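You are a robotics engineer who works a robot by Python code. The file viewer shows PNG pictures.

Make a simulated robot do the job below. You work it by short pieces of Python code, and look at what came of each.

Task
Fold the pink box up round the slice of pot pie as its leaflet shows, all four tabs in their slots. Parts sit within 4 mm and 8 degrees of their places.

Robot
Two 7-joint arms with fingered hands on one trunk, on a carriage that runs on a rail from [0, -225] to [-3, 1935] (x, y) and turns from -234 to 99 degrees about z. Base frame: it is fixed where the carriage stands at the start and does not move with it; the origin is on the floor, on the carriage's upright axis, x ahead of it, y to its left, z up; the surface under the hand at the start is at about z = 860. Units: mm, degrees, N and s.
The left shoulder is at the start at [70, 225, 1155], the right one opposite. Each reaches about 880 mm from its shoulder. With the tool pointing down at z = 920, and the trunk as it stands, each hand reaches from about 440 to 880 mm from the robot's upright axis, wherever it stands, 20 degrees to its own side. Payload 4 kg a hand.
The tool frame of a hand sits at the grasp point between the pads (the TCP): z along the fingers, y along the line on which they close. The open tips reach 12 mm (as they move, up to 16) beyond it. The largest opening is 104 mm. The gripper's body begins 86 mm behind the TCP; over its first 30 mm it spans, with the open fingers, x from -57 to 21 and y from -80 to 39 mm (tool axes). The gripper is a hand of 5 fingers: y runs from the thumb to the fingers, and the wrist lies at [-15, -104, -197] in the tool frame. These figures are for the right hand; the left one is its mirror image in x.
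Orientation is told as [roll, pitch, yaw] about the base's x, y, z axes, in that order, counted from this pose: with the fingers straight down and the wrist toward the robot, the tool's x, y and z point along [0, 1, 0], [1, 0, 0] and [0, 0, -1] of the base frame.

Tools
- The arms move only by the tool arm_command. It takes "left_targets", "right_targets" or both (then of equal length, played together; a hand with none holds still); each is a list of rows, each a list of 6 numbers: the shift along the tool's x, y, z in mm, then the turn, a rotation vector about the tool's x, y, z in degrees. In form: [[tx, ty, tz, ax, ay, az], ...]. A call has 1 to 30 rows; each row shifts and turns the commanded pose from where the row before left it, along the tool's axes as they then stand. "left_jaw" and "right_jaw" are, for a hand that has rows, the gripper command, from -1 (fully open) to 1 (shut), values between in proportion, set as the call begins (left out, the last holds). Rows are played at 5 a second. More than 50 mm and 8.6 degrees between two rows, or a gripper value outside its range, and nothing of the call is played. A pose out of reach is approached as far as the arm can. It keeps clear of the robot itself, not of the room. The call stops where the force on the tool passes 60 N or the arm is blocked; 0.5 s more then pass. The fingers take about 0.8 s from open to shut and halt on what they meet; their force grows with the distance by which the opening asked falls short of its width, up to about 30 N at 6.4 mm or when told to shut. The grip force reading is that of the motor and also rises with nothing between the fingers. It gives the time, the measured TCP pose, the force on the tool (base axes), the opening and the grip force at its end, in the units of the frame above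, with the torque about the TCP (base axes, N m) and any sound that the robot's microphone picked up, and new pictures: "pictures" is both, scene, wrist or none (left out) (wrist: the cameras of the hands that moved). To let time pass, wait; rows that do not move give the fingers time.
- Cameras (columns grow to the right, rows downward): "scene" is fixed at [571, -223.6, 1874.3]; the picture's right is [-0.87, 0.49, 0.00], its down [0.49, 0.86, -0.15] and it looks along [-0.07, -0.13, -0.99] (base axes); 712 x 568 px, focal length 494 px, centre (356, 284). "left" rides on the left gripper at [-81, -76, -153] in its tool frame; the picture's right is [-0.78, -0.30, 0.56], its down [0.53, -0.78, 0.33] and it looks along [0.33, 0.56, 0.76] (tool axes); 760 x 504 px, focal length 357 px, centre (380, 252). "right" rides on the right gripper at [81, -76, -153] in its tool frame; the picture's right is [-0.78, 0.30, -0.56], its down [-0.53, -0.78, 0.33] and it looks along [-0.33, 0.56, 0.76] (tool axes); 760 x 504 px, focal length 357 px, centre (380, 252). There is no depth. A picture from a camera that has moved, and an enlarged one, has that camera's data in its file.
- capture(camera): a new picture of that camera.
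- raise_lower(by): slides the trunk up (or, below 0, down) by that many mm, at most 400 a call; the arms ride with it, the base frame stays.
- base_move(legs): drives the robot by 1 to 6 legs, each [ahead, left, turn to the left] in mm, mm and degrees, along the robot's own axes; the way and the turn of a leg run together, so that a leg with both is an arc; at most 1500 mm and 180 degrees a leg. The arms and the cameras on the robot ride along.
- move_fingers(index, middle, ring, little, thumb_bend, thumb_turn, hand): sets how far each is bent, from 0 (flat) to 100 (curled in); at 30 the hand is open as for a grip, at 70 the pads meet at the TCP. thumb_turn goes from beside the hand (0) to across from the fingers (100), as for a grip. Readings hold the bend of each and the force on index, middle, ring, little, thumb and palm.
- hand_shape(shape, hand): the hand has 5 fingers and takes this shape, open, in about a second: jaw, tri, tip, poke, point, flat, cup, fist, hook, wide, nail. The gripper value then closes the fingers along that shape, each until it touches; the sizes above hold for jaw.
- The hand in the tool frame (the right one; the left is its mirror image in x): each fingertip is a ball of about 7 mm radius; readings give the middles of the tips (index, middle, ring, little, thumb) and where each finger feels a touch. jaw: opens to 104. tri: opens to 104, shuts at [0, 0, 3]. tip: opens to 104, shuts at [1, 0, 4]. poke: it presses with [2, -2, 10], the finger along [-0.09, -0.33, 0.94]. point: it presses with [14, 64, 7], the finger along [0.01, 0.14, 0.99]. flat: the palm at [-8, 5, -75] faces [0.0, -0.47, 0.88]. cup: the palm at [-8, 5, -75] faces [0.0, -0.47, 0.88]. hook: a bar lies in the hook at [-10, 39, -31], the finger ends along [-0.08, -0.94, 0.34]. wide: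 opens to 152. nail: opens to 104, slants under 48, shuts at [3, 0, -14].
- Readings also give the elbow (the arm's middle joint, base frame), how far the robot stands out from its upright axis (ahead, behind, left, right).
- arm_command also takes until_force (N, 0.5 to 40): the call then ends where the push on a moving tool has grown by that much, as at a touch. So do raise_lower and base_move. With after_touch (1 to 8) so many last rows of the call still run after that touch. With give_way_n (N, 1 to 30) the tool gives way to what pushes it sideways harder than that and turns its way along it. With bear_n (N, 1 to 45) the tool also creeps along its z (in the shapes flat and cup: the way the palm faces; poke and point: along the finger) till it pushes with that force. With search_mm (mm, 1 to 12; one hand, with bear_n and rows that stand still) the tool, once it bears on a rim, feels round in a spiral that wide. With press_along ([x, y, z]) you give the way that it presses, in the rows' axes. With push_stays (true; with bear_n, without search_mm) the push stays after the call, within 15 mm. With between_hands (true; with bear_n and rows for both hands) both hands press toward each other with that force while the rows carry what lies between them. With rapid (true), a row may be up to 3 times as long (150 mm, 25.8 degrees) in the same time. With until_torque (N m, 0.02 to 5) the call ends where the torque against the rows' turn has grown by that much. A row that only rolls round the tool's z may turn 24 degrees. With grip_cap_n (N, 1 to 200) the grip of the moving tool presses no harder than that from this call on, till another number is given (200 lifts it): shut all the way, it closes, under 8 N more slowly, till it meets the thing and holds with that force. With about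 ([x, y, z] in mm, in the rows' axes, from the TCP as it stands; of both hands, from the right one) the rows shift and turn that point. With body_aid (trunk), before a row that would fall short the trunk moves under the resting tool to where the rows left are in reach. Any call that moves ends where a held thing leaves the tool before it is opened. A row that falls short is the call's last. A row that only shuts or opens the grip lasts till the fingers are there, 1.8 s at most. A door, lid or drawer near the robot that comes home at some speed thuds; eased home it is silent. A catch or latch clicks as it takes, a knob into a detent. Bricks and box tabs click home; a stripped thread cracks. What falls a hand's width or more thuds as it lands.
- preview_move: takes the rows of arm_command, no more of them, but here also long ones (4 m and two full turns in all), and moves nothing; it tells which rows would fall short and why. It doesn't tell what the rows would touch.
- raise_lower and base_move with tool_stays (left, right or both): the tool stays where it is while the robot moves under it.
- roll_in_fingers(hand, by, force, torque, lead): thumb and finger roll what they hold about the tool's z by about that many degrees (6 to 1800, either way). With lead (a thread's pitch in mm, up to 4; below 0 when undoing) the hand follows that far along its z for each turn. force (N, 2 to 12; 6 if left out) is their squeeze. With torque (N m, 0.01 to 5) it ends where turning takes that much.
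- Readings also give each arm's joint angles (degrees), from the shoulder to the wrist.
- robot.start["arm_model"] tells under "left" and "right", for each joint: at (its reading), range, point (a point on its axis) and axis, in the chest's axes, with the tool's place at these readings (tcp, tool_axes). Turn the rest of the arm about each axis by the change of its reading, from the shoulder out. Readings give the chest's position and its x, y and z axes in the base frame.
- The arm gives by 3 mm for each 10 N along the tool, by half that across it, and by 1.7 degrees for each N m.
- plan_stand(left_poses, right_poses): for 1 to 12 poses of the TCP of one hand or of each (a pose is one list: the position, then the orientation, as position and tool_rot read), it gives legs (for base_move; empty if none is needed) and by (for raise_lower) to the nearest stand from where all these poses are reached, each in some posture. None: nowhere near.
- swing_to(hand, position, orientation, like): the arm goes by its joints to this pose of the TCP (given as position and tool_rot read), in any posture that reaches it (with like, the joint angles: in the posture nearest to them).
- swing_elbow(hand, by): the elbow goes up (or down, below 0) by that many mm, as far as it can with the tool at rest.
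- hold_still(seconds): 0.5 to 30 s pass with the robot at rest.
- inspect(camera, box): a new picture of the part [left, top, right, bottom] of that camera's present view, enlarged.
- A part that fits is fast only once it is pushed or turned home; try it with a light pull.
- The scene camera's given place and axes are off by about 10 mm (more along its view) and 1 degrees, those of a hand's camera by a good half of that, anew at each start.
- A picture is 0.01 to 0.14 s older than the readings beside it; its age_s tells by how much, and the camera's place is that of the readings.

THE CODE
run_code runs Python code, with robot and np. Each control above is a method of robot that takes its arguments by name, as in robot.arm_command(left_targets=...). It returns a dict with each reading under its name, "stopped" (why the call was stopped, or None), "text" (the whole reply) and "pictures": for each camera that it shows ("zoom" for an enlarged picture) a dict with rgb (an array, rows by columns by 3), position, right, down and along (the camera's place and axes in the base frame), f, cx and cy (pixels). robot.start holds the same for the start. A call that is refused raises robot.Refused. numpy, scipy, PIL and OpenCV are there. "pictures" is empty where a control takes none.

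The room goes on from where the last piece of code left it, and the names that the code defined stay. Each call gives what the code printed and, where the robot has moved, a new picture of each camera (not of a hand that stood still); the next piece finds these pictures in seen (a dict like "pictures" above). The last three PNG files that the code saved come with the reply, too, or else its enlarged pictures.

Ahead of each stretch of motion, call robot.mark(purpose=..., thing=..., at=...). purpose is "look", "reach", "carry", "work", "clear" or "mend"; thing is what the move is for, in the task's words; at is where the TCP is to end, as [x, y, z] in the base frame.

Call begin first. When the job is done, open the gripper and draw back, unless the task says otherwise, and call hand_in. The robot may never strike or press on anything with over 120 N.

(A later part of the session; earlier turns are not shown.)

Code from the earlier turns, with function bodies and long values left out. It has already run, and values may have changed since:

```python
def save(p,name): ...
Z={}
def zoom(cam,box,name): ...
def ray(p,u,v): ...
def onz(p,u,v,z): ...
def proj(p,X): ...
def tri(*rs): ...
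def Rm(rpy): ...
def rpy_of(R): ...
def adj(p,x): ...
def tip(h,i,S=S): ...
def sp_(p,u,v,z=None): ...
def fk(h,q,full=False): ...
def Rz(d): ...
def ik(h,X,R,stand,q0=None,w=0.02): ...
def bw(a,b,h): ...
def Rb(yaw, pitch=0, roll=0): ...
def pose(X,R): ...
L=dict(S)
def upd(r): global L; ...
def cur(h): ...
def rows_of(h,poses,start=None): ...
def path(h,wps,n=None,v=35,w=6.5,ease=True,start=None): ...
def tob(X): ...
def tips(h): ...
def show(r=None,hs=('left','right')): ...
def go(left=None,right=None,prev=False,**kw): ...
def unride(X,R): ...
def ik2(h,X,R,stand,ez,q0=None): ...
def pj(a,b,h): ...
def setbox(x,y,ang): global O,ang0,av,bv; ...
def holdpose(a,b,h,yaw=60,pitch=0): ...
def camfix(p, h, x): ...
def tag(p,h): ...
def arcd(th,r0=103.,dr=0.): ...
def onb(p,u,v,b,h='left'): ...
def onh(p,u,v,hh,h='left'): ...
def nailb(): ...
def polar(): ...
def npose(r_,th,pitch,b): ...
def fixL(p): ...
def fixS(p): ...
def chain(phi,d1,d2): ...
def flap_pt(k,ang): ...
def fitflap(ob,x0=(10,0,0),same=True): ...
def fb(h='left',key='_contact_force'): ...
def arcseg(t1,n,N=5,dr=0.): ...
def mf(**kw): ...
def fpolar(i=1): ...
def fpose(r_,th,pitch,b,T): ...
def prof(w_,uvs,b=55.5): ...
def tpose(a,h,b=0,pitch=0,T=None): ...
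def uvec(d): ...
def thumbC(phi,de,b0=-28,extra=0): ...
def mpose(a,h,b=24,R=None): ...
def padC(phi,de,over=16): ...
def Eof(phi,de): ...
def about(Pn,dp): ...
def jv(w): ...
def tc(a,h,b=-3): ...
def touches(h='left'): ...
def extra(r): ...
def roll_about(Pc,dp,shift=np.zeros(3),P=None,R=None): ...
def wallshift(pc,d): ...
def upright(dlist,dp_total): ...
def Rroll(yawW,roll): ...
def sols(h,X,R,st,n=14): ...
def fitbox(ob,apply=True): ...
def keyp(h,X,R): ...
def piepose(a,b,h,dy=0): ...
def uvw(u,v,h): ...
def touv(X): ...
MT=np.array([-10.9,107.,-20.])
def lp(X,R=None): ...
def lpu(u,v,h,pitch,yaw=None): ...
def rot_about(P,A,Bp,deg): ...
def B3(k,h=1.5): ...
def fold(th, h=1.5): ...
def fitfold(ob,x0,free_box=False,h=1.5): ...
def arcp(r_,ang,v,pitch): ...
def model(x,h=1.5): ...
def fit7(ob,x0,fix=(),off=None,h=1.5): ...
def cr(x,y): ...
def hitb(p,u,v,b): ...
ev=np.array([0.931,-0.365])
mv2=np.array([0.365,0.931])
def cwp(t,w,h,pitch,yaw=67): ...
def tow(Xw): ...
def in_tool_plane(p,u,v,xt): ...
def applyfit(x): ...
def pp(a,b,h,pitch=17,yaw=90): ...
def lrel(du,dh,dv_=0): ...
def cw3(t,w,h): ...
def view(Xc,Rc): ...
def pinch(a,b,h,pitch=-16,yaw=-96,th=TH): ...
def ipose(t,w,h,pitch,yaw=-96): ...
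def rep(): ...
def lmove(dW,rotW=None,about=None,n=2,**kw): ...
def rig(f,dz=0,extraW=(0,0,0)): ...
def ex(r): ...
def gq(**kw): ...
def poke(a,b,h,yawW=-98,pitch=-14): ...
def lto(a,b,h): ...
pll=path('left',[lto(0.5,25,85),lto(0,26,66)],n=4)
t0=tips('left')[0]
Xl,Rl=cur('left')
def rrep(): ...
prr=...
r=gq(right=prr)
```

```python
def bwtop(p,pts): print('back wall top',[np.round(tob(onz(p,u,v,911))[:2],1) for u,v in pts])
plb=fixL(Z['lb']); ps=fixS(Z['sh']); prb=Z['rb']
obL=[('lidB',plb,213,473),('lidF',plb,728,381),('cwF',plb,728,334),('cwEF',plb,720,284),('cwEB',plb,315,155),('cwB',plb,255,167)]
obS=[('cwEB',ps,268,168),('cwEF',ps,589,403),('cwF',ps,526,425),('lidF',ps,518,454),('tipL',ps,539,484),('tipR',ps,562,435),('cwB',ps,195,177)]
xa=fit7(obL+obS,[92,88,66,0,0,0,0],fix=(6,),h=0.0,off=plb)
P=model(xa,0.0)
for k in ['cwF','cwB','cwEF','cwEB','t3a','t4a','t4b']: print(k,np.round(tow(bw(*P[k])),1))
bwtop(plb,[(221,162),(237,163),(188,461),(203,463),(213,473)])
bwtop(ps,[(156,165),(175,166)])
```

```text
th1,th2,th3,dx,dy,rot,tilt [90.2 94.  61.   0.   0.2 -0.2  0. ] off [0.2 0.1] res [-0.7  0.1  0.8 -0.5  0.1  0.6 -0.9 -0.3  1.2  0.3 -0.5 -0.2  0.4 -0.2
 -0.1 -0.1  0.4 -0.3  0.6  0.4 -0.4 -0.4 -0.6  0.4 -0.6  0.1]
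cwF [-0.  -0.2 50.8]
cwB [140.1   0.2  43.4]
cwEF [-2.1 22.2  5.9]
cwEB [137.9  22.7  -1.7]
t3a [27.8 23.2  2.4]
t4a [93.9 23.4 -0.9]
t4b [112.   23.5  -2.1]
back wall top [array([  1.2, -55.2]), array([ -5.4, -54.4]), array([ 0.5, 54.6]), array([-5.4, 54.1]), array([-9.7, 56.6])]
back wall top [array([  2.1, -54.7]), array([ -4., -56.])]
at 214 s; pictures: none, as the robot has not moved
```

```python
prr=path('right',[cwp(112,15.5,25.5,14,61)],n=3)
r=gq(right=prr); last=r; rrep()
```

```text
stopped: None t 215.6 {'left_still pressing with': 14}
right twh [110.6  14.8  27.1] nominal [109.5  15.4  26.6] [0.0, 2.2, 0.0, 0.0, 0.0, 0.0] [-2.0, -0.8, 0.3] [None, array([106.5,   6.6,  27.8]), None, None, None]
left [-1.4 28.3 59.5] 13.0 [2.2, 1.1, 13.3]
at 216 s; pictures: scene, right, rb.png, lb.png, sh.png
```

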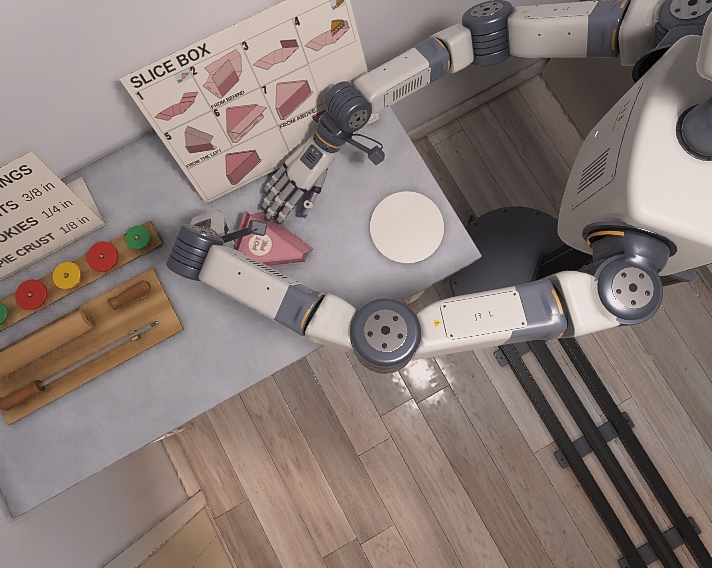

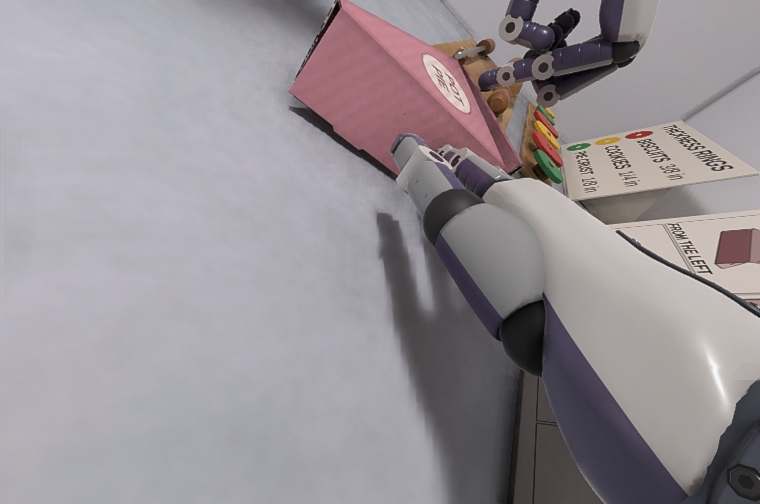

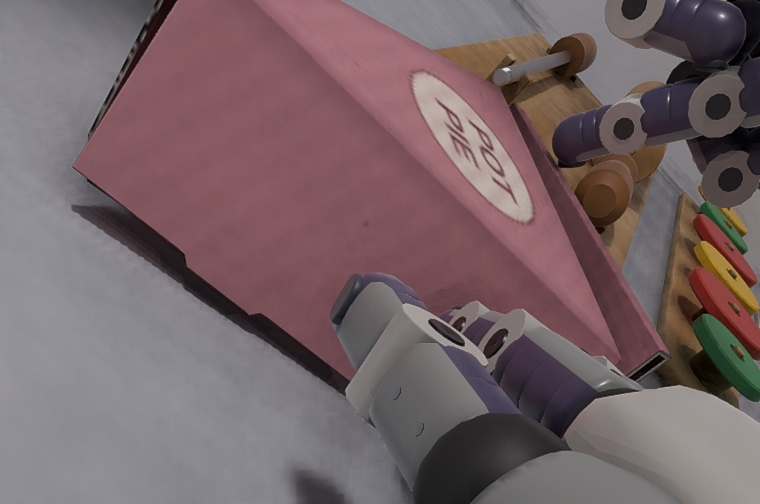

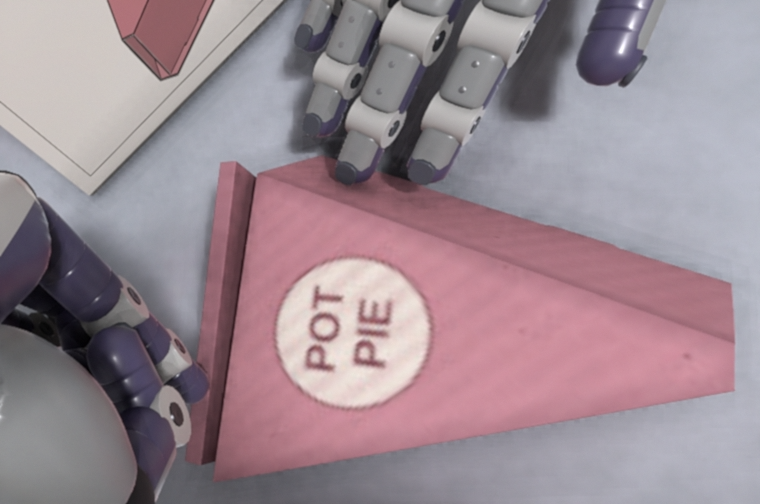

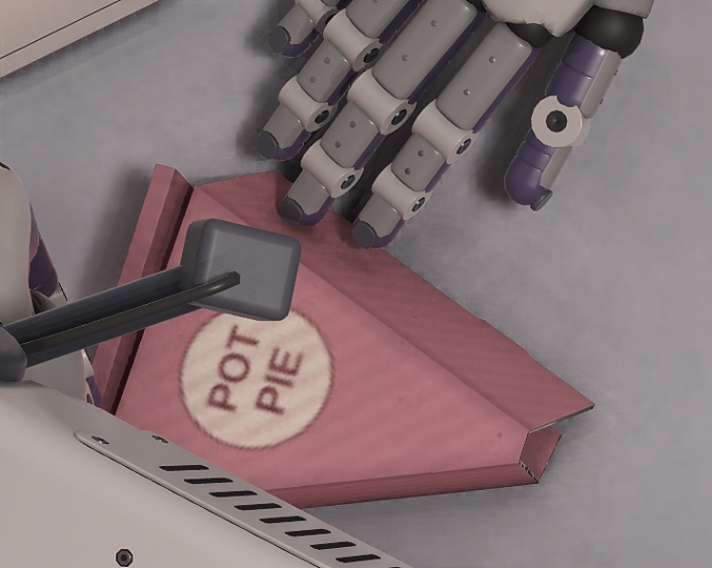

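```python
plb=fixL(Z['lb']); ps=fixS(Z['sh']); prb=Z['rb']
obL=[('lidB',plb,215,481),('lidF',plb,734,390),('cwF',plb,734,343),('cwEF',plb,731,283),('cwEB',plb,321,157),('cwB',plb,258,174)]
obS=[('cwEB',ps,274,171),('cwEF',ps,595,405),('cwF',ps,528,432),('lidF',ps,520,461),('tipL',ps,539,484),('tipR',ps,562,435),('cwB',ps,196,186)]
xa=fit7(obL+obS,[92,88,66,0,0,0,0],fix=(3,4,5,6),h=0.0,off=plb)
P=model(xa,0.0)
for k in ['cwF','cwB','cwEF','cwEB','t3a','t4a','t4b']: print(k,np.round(tow(bw(*P[k])),1))
r=robot.hold_still(seconds=0.6); upd(r); last=r; ex(r)
F=np.array(r['right_mean force']); Fb=tob(bw(0,0,0)+F)
print('right force t,w,z',np.round([Fb[:2]@ev,-Fb[:2]@mv2,F[2]],2),L['right_finger forces'],L['right_ft_torque'])
```

```text
th1,th2,th3,dx,dy,rot,tilt [87.2 98.  57.3  0.   0.   0.   0. ] off [0.2 0.5] res [-0.6  0.   0.9 -0.6  0.1  0.5 -0.6  0.   0.7 -0.1 -0.4  0.1  0.3  0.
 -0.2 -0.3  0.2 -0.3  0.4  0.3 -0.2 -0.7 -0.4  0.  -0.3  0.2]
cwF [-1.7 -1.7 50.5]
cwB [138.4  -1.8  41.5]
cwEF [-4.1 22.9  6.9]
cwEB [135.7  23.   -2.4]
t3a [25.8 23.9  3.1]
t4a [91.7 23.9 -1. ]
t4b [109.8  24.   -2.5]
stopped: None t 216.2 {'left_mean force': [0.91, 1.74, 13.17], 'left_still pressing with': 14, 'right_mean force': [-2.02, -0.9, 0.58]}
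right force t,w,z [0.  2.2 0.6] [0.1, 2.1, 0.1, 0.0, 0.1, 0.1] [0.08, -0.14, -0.06]
at 216 s; pictures: scene
```

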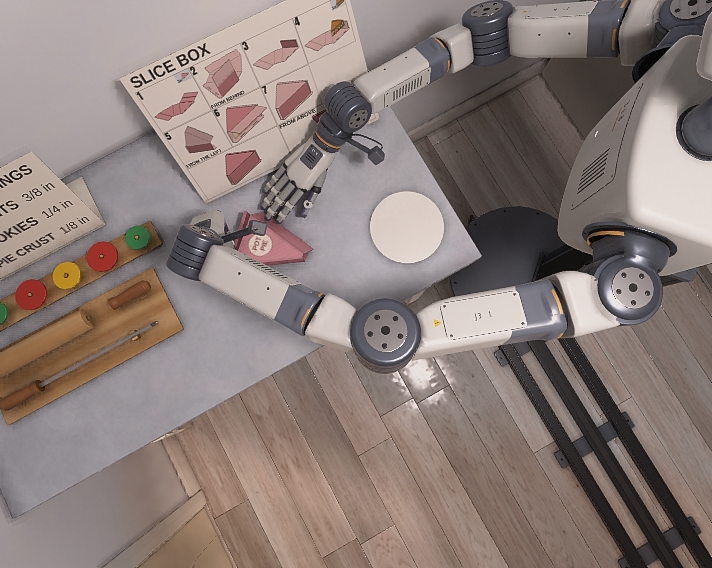

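```python
robot.mark(purpose='mend',thing='closing wall (re-seat the fingertip lower)',at=[float(x) for x in cwp(108,31,24,14,61)[0]])
r=gq(right=path('right',[cwp(108,31,24,14,61)],n=4)); last=r
print(np.round(tow(tips('right')[1]),1),L['right_finger forces'])
def vpose(gap=0,h=44,pitch=2,psi=-40.7,S=64.6):
    Rc=Rb(psi,pitch)
    T=bw(-35.3+0.57*gap,58.7+0.82*gap,h)
    return (T-Rc@np.array([0,-S/2,2.5]),Rc)
Xl,Rl=cur('left')
pll=path('left',[(Xl+[0,0,22],Rl),vpose(4,88)],n=6)
pv=gq(left=pll+path('left',[vpose(0)],n=3,start=pll[-1]),prev=True)['text']; print(pv[:25])
if pv.startswith('every row is in reach'):
    robot.mark(purpose='reach',thing="box's back corner (brace side wall and back wall)",at=[float(x) for x in vpose(0)[0]])
    r=gq(left=pll); last=r
    if r.get('stopped') is None:
        r=robot.hand_shape(shape='jaw',hand='left'); upd(r); last=r
    print(L['left_bend'],L['left_fingertips'],[np.round(tob(t),1) for t in tips('left')])
    zoom('scene',[222,185,330,275],'sh')
```

```text
stopped: None t 218.3 {'left_still pressing with': 14}
[108.   30.8  20.3] [0.0, 0.5, 0.1, 0.0, 0.0, 0.1]
every row is in reach
lef
stopped: None t 220.2 {}
[31.0, 32.0, 37.0, 41.0, 33.0, 97.0] [[-4.8, 56.8, 2.6], [11.5, 56.8, 3.9], [26.9, 50.2, 2.5], [42.2, 47.6, -14.9], [-1.1, -55.3, 2.6]] [array([31.7,  1. , 79.9]), array([42.3, 13.3, 78.5]), array([47.3, 29.4, 79.7]), array([54.9, 43. , 96.9]), array([-51.1,  76.6,  77. ])]
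at 221 s; pictures: scene, right, left, sh.png
```

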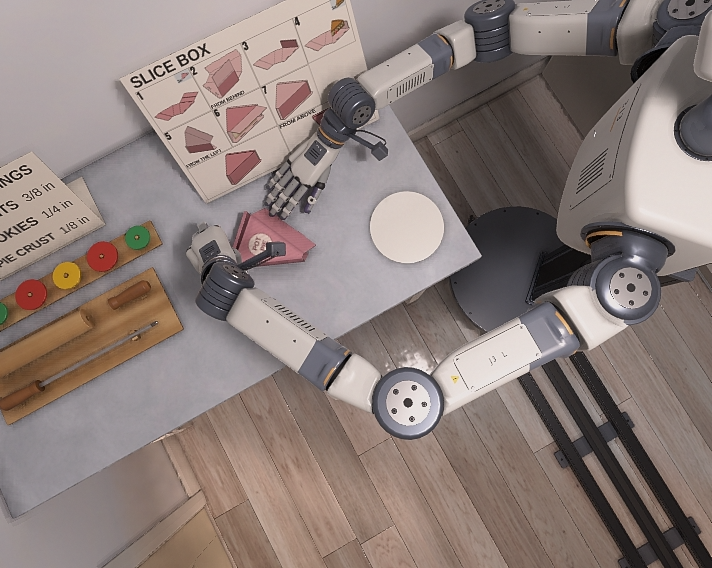

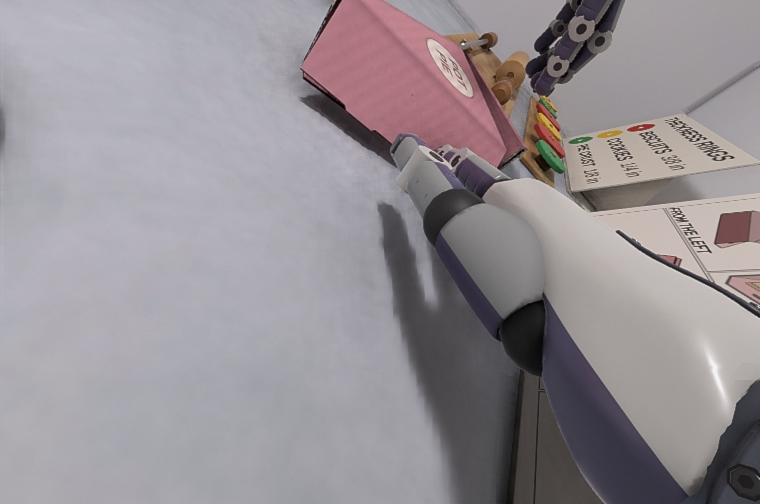

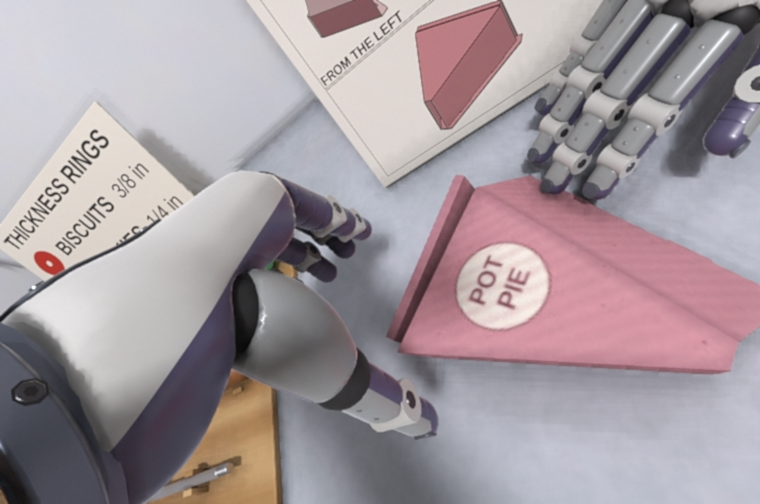

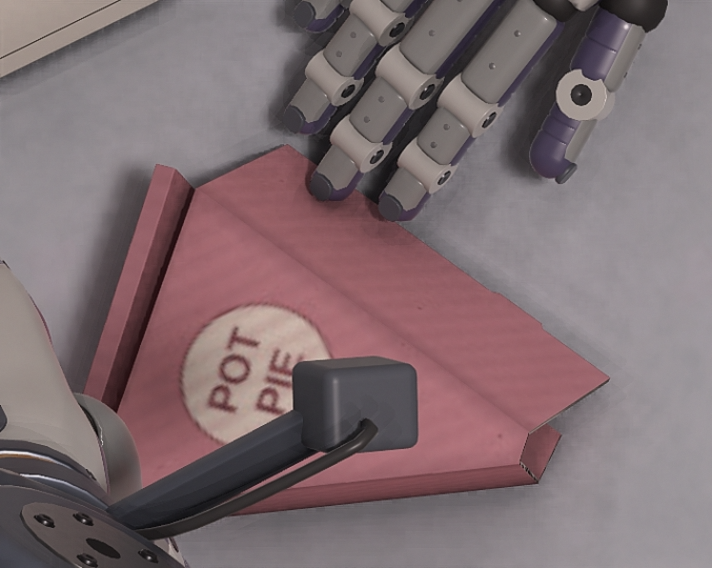

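```python
print(jv(50))
pll=path('left',[vpose(4,66),vpose(3,44)],n=6)
r=gq(left=pll,left_jaw=float(jv(50))); last=r
def lrep():
    T=tips('left')
    print('index',np.round(tob(T[0]),1),'middle',np.round(tob(T[1]),1),'thumb uvh',np.round(touv(T[4]),1),L['left_finger forces'],L['left_grip_width'],L['left_fingertips'][0],L['left_fingertips'][4])
lrep()
zoom('left',[300,130,760,440],'lb')
```

```text
0.038461538461538436
stopped: None t 223.1 {}
index [ 9.6 17.  45.9] middle [21.8 30.2 45.5] thumb uvh [15.7 22.9 45.4] [0.1, 0.0, 0.0, 0.0, 0.0, 0.1] 50.0 [-6.0, 31.4, 3.7] [-0.9, -32.7, 2.1]
at 223 s; pictures: scene, left, lb.png
```

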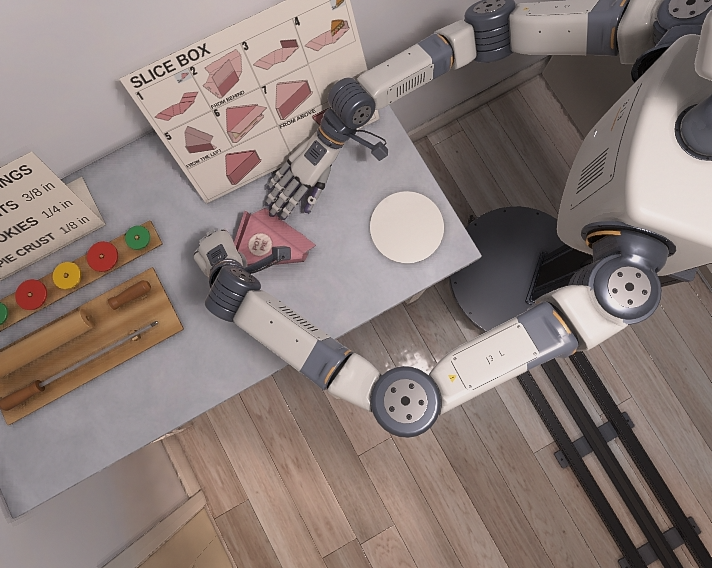

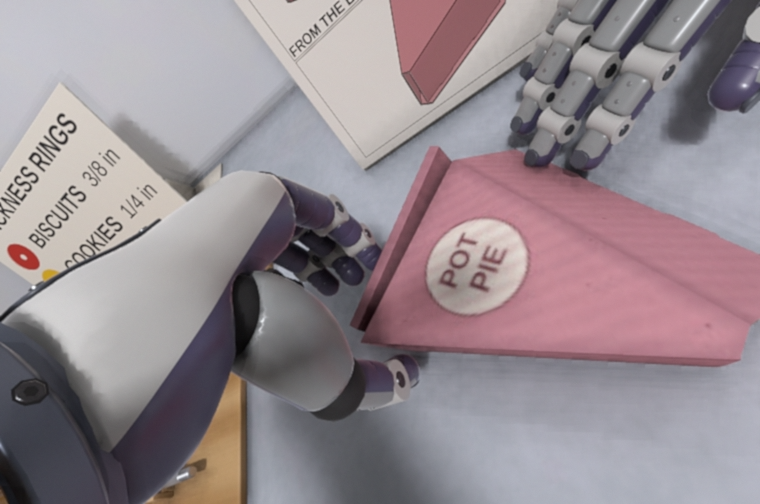

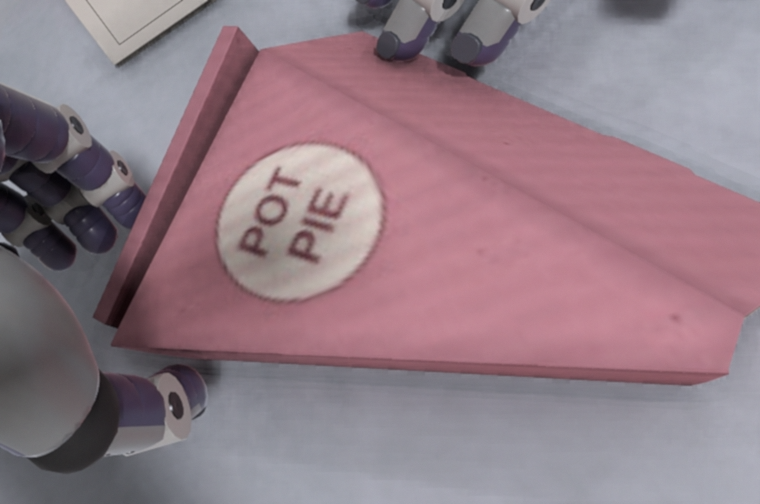

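```python
Xl,Rl=cur('left')
tl=(Xl+bw(-0.3,-5.5,0)-bw(0,0,0),Rl)
pll=path('left',[tl],n=3); pll=pll+[pll[-1]]*5
prr=path('right',[cwp(108,29,16,14,61),cwp(108,23,14,14,61),cwp(108,16.5,15.5,14,61)],n=8)
robot.mark(purpose='work',thing='closing wall (step 7)',at=[float(x) for x in prr[-1][0]])
r=gq(left=pll,right=prr); last=r
def both():
    print('right twh',np.round(tow(tips('right')[1]),1),'nominal',np.round(tow(cur('right')[0]+cur('right')[1]@MT),1),L['right_finger forces'],L['right_contact_force'],[None if t is None else np.round(tow(bw(*t)),1) for t in touches('right')])
    lrep()
    zoom('right',[270,0,550,185],'rb')
    zoom('left',[330,120,760,405],'lb')
    zoom('scene',[222,185,330,275],'sh')
both()
```

```text
stopped: None t 225.2 {}
right twh [108.8  19.7  13.5] nominal [109.   18.2  16.3] [0.1, 3.7, 0.0, 0.1, 0.0, 0.0] [-2.8, -1.3, 2.7] [None, array([106.6,  11.9,  15.4]), None, None, None]
index [10.5 10.4 45.1] middle [20.5 24.7 45.8] thumb uvh [12.9 25.5 43.7] [0.3, 0.0, 0.0, 0.0, 2.1, 0.0] 52.3 [-5.4, 33.7, 4.9] [0.5, -34.1, 3.9]
at 225 s; pictures: scene, right, left, rb.png, lb.png, sh.png
```

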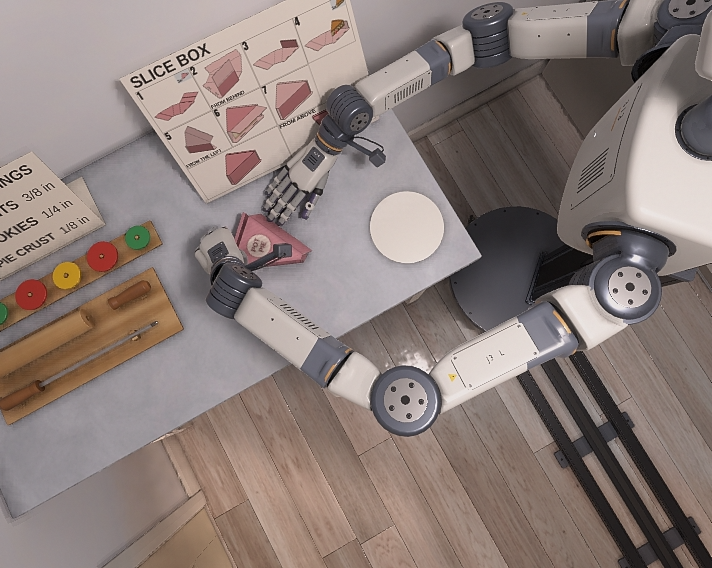

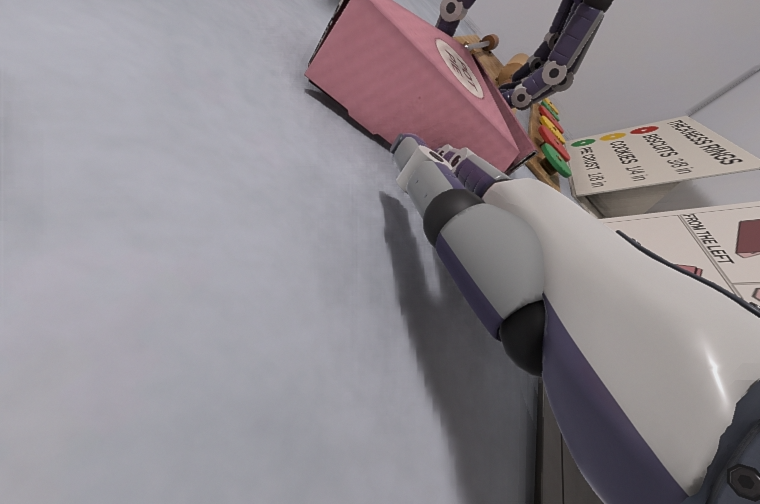

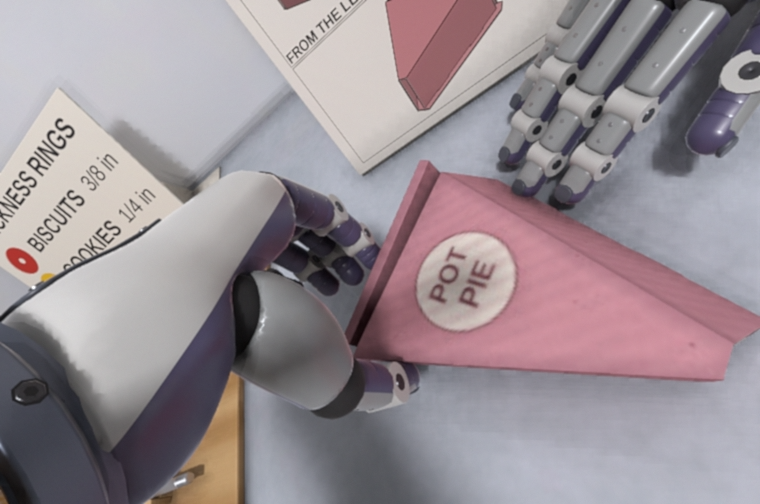

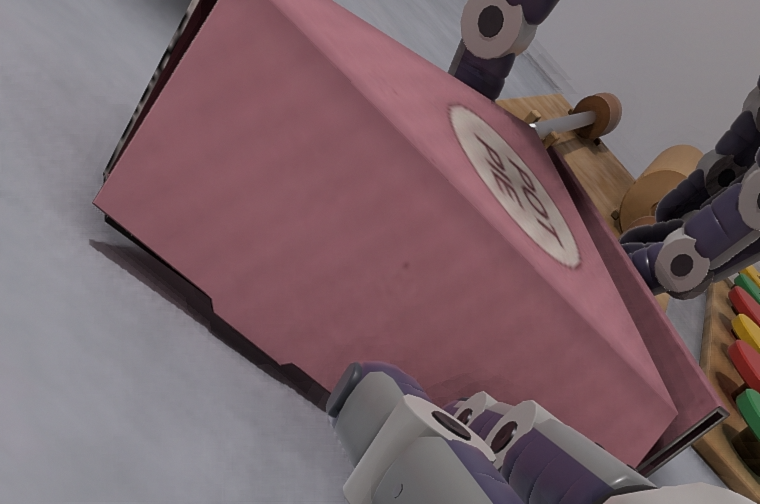

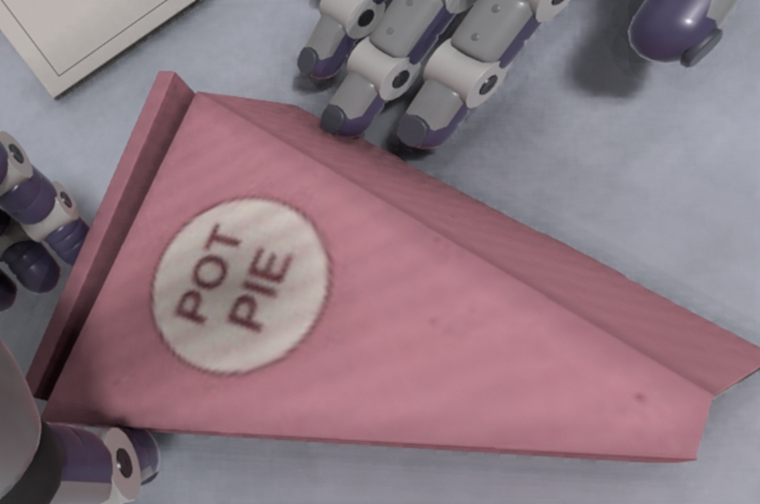

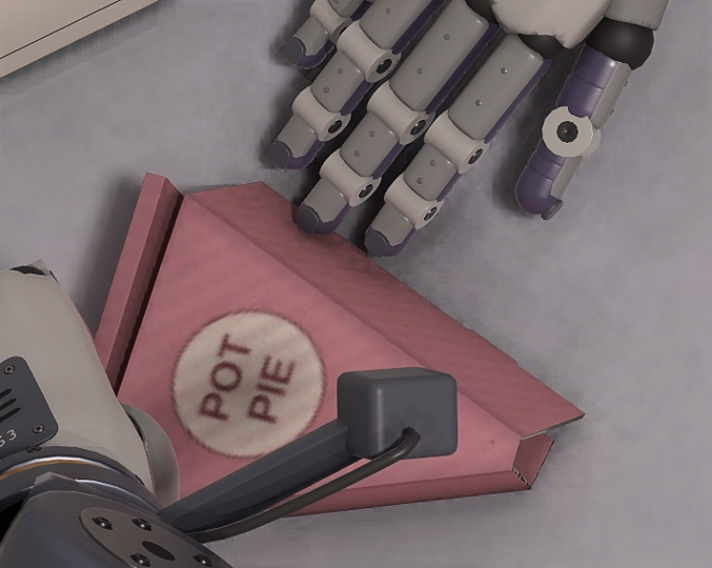

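```python
plb=fixL(Z['lb']); ps=fixS(Z['sh']); prb=Z['rb']
obL=[('lidB',plb,43,421),('lidF',plb,696,459),('cwF',plb,712,398),('cwEB',plb,296,105),('cwB',plb,197,93)]
obS=[('cwEB',ps,264,182),('cwEF',ps,584,415),('cwF',ps,520,438),('lidF',ps,512,469),('tipL',ps,531,489),('tipR',ps,554,441),('cwB',ps,186,195)]
xa=fit7(obL+obS,[88,95,62,3,1,0,0],fix=(6,),h=0.0,off=plb)
applyfit(xa); x0=np.r_[xa[:3],0,0,0,0]
P=model(x0,0.0)
for k in ['cwF','cwB','cwEF','cwEB','t3a','t4a','t4b']: print(k,np.round(tow(bw(*P[k])),1))
print('right twh',np.round(tow(tips('right')[1]),1),'nominal',np.round(tow(cur('right')[0]+cur('right')[1]@MT),1)); lrep()
print(np.round(proj(ps,tips('right')[1]),1))
```

```text
th1,th2,th3,dx,dy,rot,tilt [86.9 97.7 59.3  1.9  3.3  0.3  0. ] off [0.5 0.5] res [-1.  -0.4  0.7  0.1 -0.2  0.   0.6  0.5 -0.1 -0.3 -0.5 -0.2 -0.  -0.4
  0.1  0.2  0.5  0.2 -0.1 -0.2 -0.4  0.2 -0.3 -0.1]
old [ 687.  -553.7  862. ] -44.659619129908165
new [ 690.9 -552.5  862. ] -44.36935512677397
cwF [-1.8 -1.9 50.6]
cwB [138.3  -1.9  42.6]
cwEF [-4.  21.5  6.3]
cwEB [135.8  21.7  -2. ]
t3a [25.9 22.5  2.7]
t4a [91.9 22.5 -1. ]
t4b [110.   22.6  -2.3]
right twh [108.   23.6  13.5] nominal [108.2  22.1  16.3]
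index [ 8.7  6.8 45.1] middle [18.8 21.1 45.8] thumb uvh [10.3 28.2 43.7] [0.3, 0.0, 0.0, 0.0, 2.1, 0.0] 52.3 [-5.4, 33.7, 4.9] [0.5, -34.1, 3.9]
[321.7 211.4]
at 225 s; pictures: none, as the robot has not moved
```

```python
prr=path('right',[cwp(108,20.5,20,14,61),cwp(108,14,23,14,61)],n=5)
r=gq(right=prr); last=r; both()
```

```text
stopped: None t 226.8 {}
right twh [107.8  16.9  17.3] nominal [107.6  14.1  19.8] [0.0, 2.6, 0.1, 0.0, 0.1, 0.1] [-2.5, -1.2, -0.3] [None, array([103.7,   8.1,  17.5]), None, None, None]
index [ 7.9  8.2 46.2] middle [19.2 21.2 45.3] thumb uvh [11.6 26.4 44.5] [0.4, 0.1, 0.1, 0.0, 2.0, 0.0] 50.8 [-5.2, 32.0, 3.2] [2.3, -34.6, 2.6]
at 227 s; pictures: scene, right, rb.png, lb.png, sh.png
```

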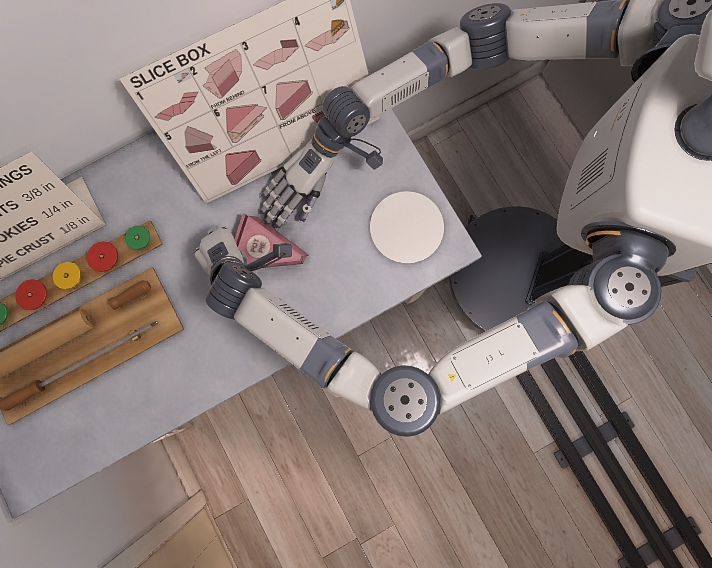

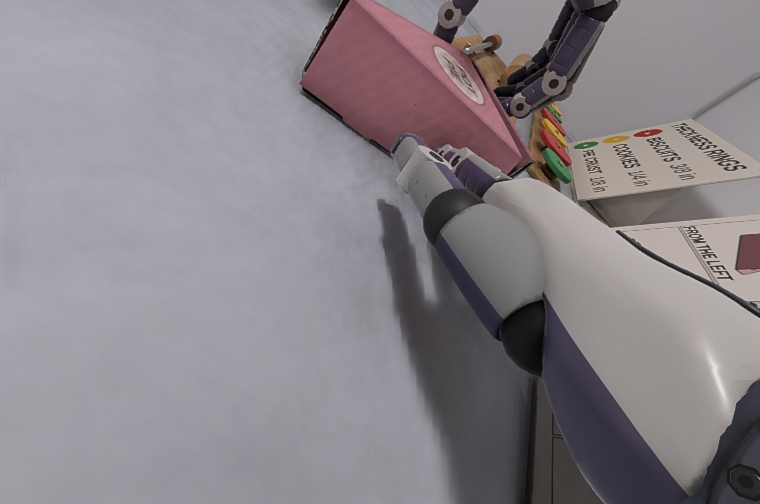

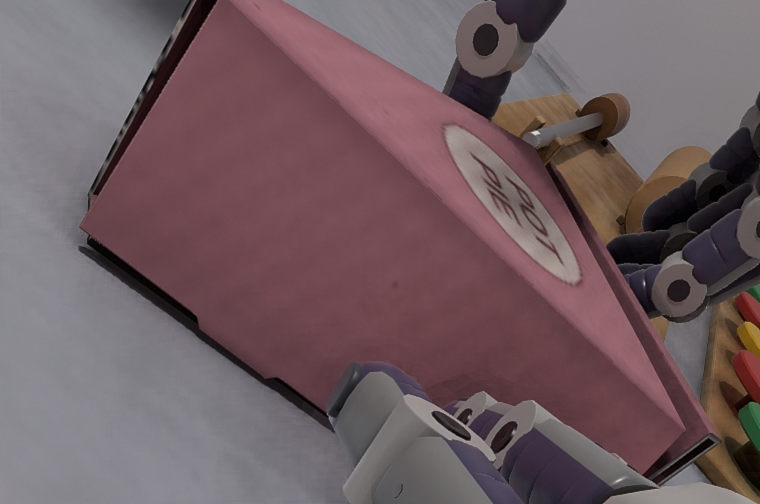

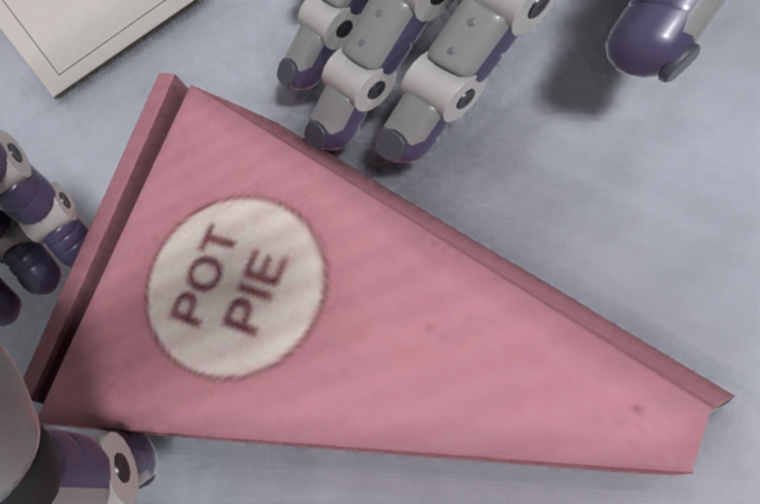

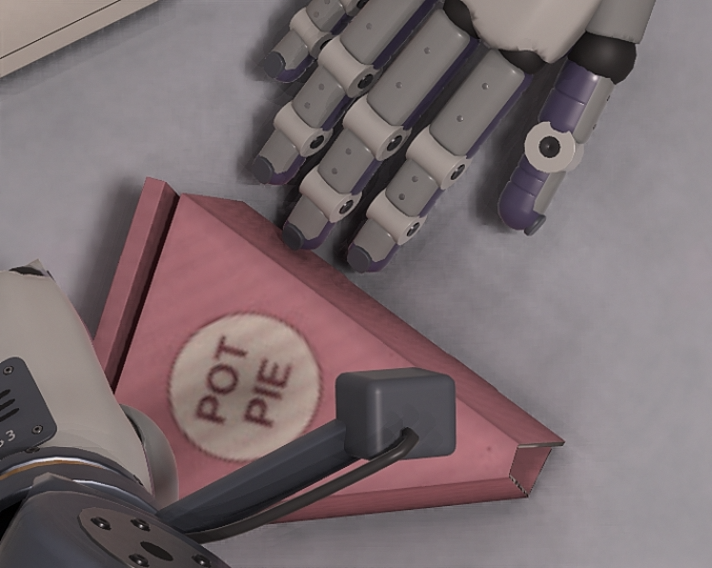

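```python
plb=fixL(Z['lb']); ps=fixS(Z['sh']); prb=Z['rb']
obL=[('lidB',plb,41,421),('lidF',plb,692,473),('cwF',plb,710,407),('cwEF',plb,734,397),('cwB',plb,189,86)]
obS=[('cwEB',ps,244,202),('cwEF',ps,565,442),('cwF',ps,518,445),('lidF',ps,509,476),('tipL',ps,528,496),('cwB',ps,181,194)]
xa=fit7(obL+obS,[88,92,75,0,0,0,0],fix=(6,),h=0.0,off=plb)
applyfit(xa); x0=np.r_[xa[:3],0,0,0,0]
P=model(x0,0.0)
for k in ['cwF','cwB','cwEF','cwEB','t3a','t4a','t4b','tipR','baseC']: print(k,np.round(tow(bw(*P[k])),1))
print('right twh',np.round(tow(tips('right')[1]),1),'nominal',np.round(tow(cur('right')[0]+cur('right')[1]@MT),1)); lrep()
zoom('right',[290,60,410,160],'rtab')
zoom('scene',[295,240,325,270],'stip')
```

```text
th1,th2,th3,dx,dy,rot,tilt [87.4 95.  72.   0.3  2.  -0.6  0. ] off [0.6 0.3] res [-1.4  0.1  0.9 -0.4 -0.1  0.5 -0.1 -0.2  0.7  0.  -0.2  0.  -0.4 -0.2
 -0.4  0.   0.2  0.1 -0.2 -0.   0.1 -0.1]
old [ 690.9 -552.5  862. ] -44.36935512677397
new [ 692.1 -551.7  862. ] -44.94080031237566
cwF [-1.6 -1.6 51. ]
cwB [138.7  -1.5  46.7]
cwEF [-2.7 13.   2.9]
cwEB [137.4  13.3  -1.6]
t3a [27.3 13.7 -0. ]
t4a [93.4 13.7 -2. ]
t4b [111.5  13.8  -2.8]
tipR [-0.   8.4  0. ]
baseC [138.9   9.1   0. ]
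right twh [108.8  18.5  17.3] nominal [108.5  15.7  19.8]
index [ 7.5  6.9 46.2] middle [18.6 20.  45.3] thumb uvh [10.3 27.9 44.5] [0.4, 0.1, 0.1, 0.0, 2.0, 0.0] 50.8 [-5.2, 32.0, 3.2] [2.3, -34.6, 2.6]
at 227 s; pictures: rtab.png, stip.png
```

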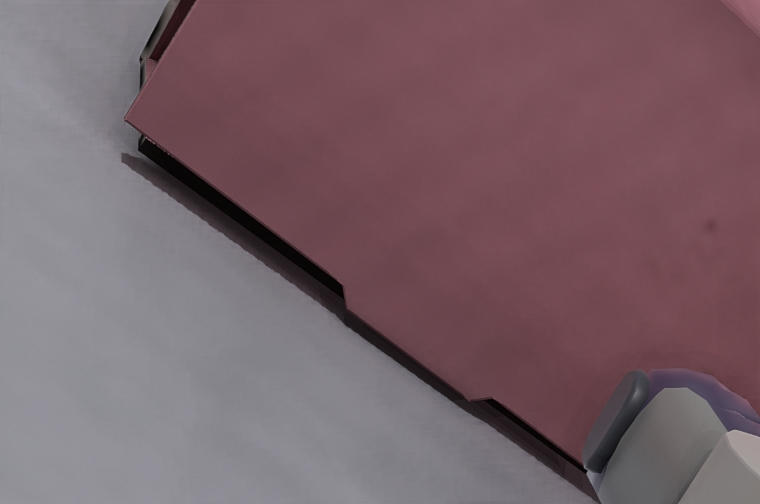

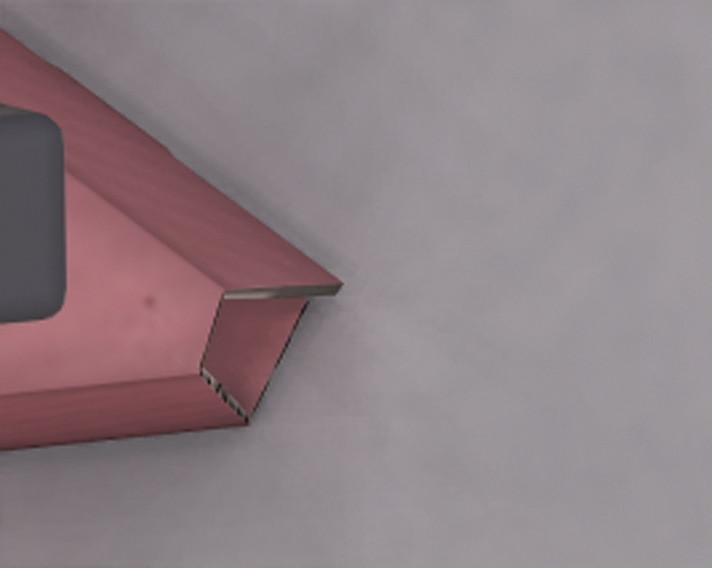

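```python
def rmove(dt,dw,dh,n=3,**kw):
    X,R=cur('right'); dW=cw3(dt,dw,dh)-cw3(0,0,0); dT=R.T@dW
    r=robot.arm_command(right_targets=[list(map(float,np.r_[dT/n,0,0,0]))]*n+[[0.]*6]*2,**kw); upd(r); ex(r)
    if 'right_mean force' in r:
        F=np.array(r['right_mean force']); Fb=tob(bw(0,0,0)+F); print('F t,w,z',np.round([Fb[:2]@ev,-Fb[:2]@mv2,F[2]],2))
    return r
r=rmove(0,-2,5.5); last=r; both()
zoom('right',[280,60,410,170],'rtab')
```

```text
stopped: None t 228.3 {'left_mean force': [3.26, 1.69, -0.07], 'right_mean force': [-2.69, -1.13, -0.57]}
F t,w,z [-0.   2.9 -0.6]
right twh [107.6  12.4  26.5] nominal [108.6  12.1  26.9] [0.0, 3.1, 0.0, 0.0, 0.1, 0.0] [-2.7, -0.4, -0.5] [None, array([104.2,   3.7,  28.7]), None, None, None]
index [ 7.8  7.1 45.3] middle [19.1 20.5 45.8] thumb uvh [10.6 27.3 45. ] [1.2, 0.0, 0.0, 0.0, 2.5, 0.0] 50.3 [-5.6, 32.0, 4.6] [2.3, -34.6, 2.6]
at 228 s; pictures: scene, right, lb.png, sh.png, rtab.png
```

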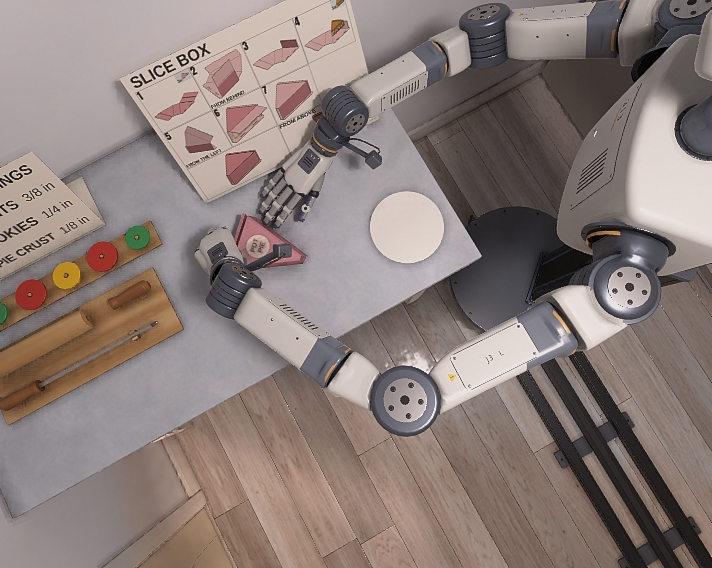

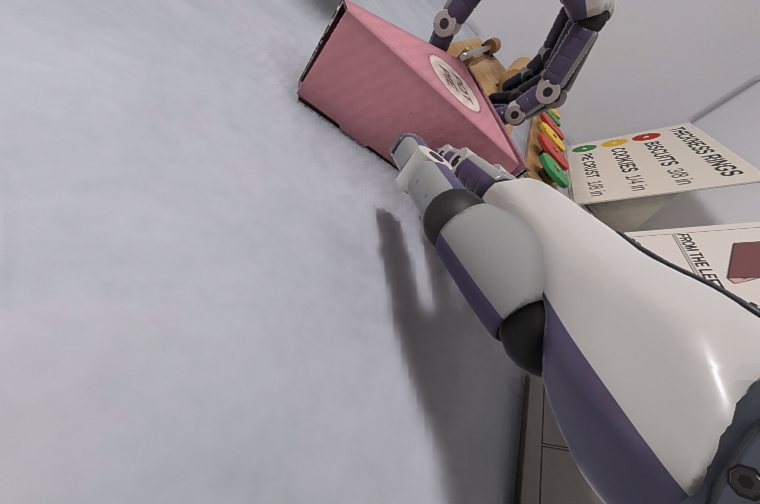

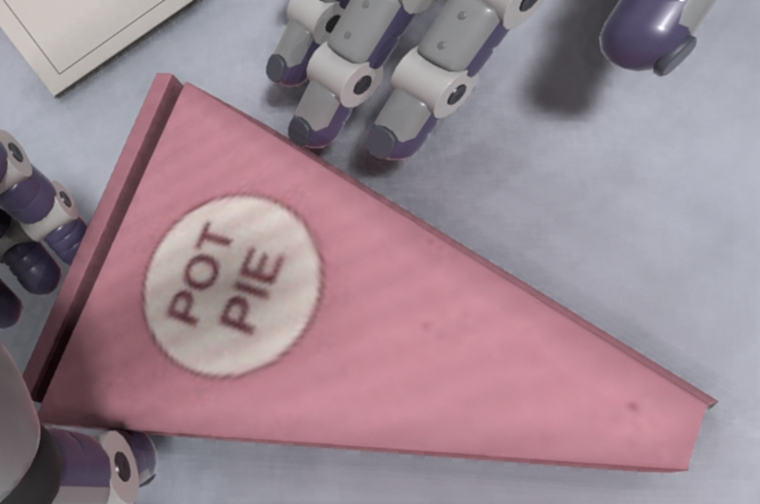

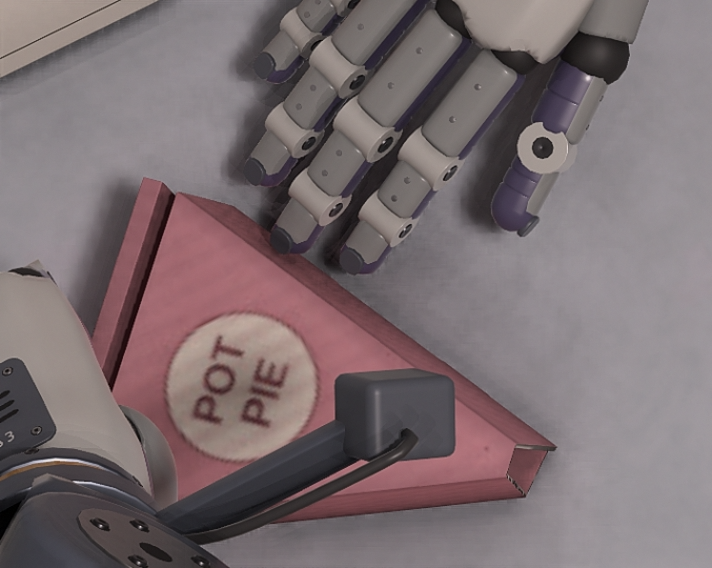

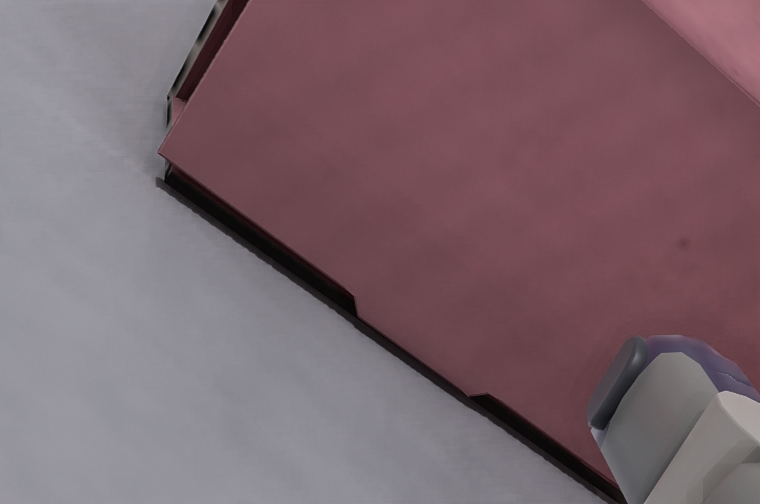

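```python
plb=fixL(Z['lb']); ps=fixS(Z['sh']); prb=Z['rb']; prt=Z['rtab']
obL=[('lidB',plb,39,420),('lidF',plb,687,470),('cwF',plb,705,404),('cwEF',plb,718,403),('cwB',plb,184,82)]
obS=[('cwEB',ps,235,206),('cwEF',ps,556,448),('cwF',ps,514,444),('lidF',ps,506,475),('tipL',ps,527,497),('cwB',ps,176,192)]
xa=fit7(obL+obS,[88,92,75,0,0,0,0],fix=(6,),h=0.0,off=plb)
P=model(xa,0.0)
for k in ['cwF','cwB','cwEF','cwEB','t3a','t4a','t4b','tipR','baseC']: print(k,np.round(tow(bw(*P[k])),1))
zoom('right',[325,110,385,160],'rtab2')
zoom('right',[470,110,560,200],'rback')
zoom('right',[280,60,330,120],'rfront')
```

```text
th1,th2,th3,dx,dy,rot,tilt [87.7 93.2 76.   0.2  0.8  0.2  0. ] off [1.9 1.3] res [-0.4  0.1  0.5 -0.5 -0.5  0.6 -1.  -0.7  1.3  0.4 -0.4 -0.1  0.1 -0.6
  0.5  0.4  0.8  0.5 -0.2  0.1  0.4  0.2]
cwF [-1.3 -2.  51.2]
cwB [139.   -2.2  49.3]
cwEF [-1.6 10.2  2.4]
cwEB [138.5  10.1   0.3]
t3a [28.4 10.7 -0. ]
t4a [94.5 10.5 -0.8]
t4b [112.7  10.6  -1.3]
tipR [0.  7.8 0. ]
baseC [139.    8.1   0. ]
at 228 s; pictures: rtab2.png, rback.png, rfront.png
```

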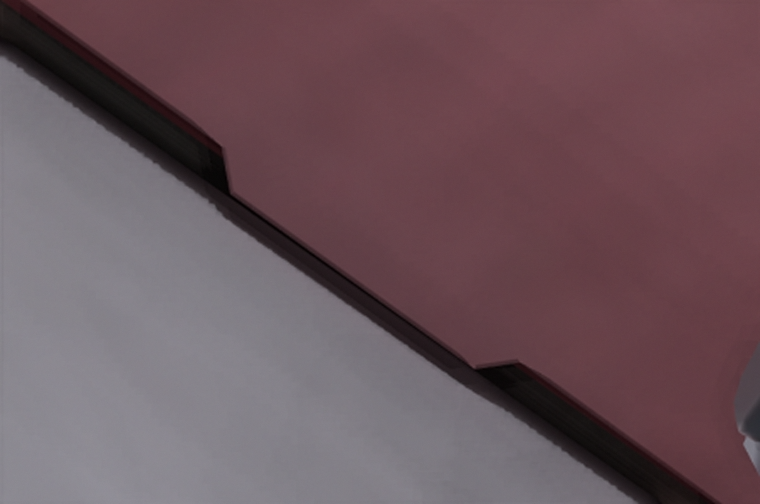

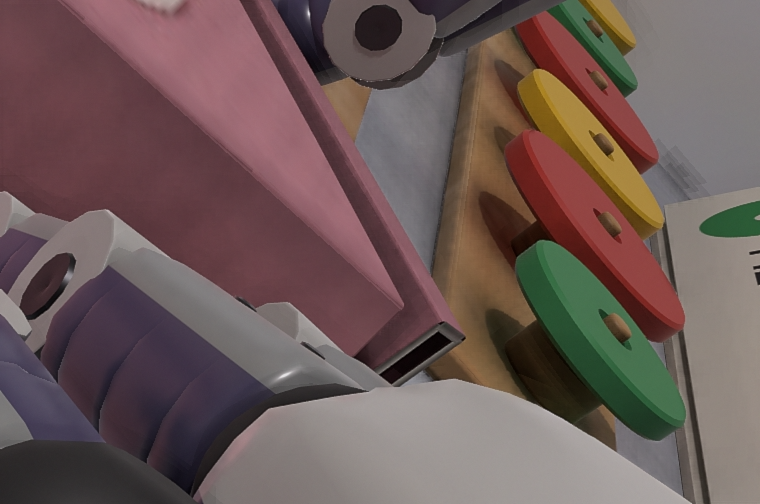

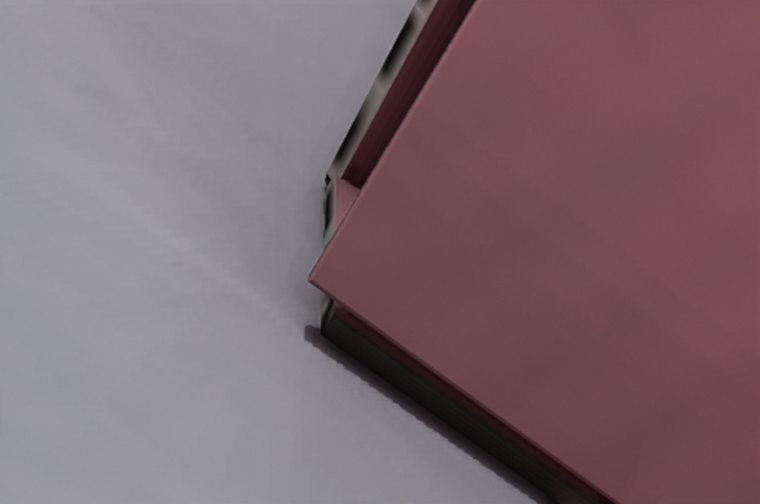

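```python
r=rmove(0,-5.5,-1.5,n=4); last=r; both()
zoom('right',[280,60,410,170],'rtab')
```

```text
stopped: None t 230.1 {'left_mean force': [5.64, 3.02, 0.48], 'right_mean force': [-5.91, -2.72, 1.42]}
F t,w,z [0.1 6.5 1.4]
right twh [108.2   9.9  23.6] nominal [108.5   7.7  25.9] [0.0, 6.6, 0.1, 0.0, 0.0, 0.0] [-6.1, -4.1, 2.3] [None, array([105.2,   1.1,  25.8]), None, None, None]
index [ 7.8  8.  45.1] middle [17.  20.4 45.5] thumb uvh [10.6 27.6 44.8] [2.8, 0.0, 0.1, 0.0, 4.4, 0.1] 49.8 [-4.6, 31.6, 4.6] [2.3, -34.6, 2.6]
at 230 s; pictures: scene, right, lb.png, sh.png, rtab.png
```

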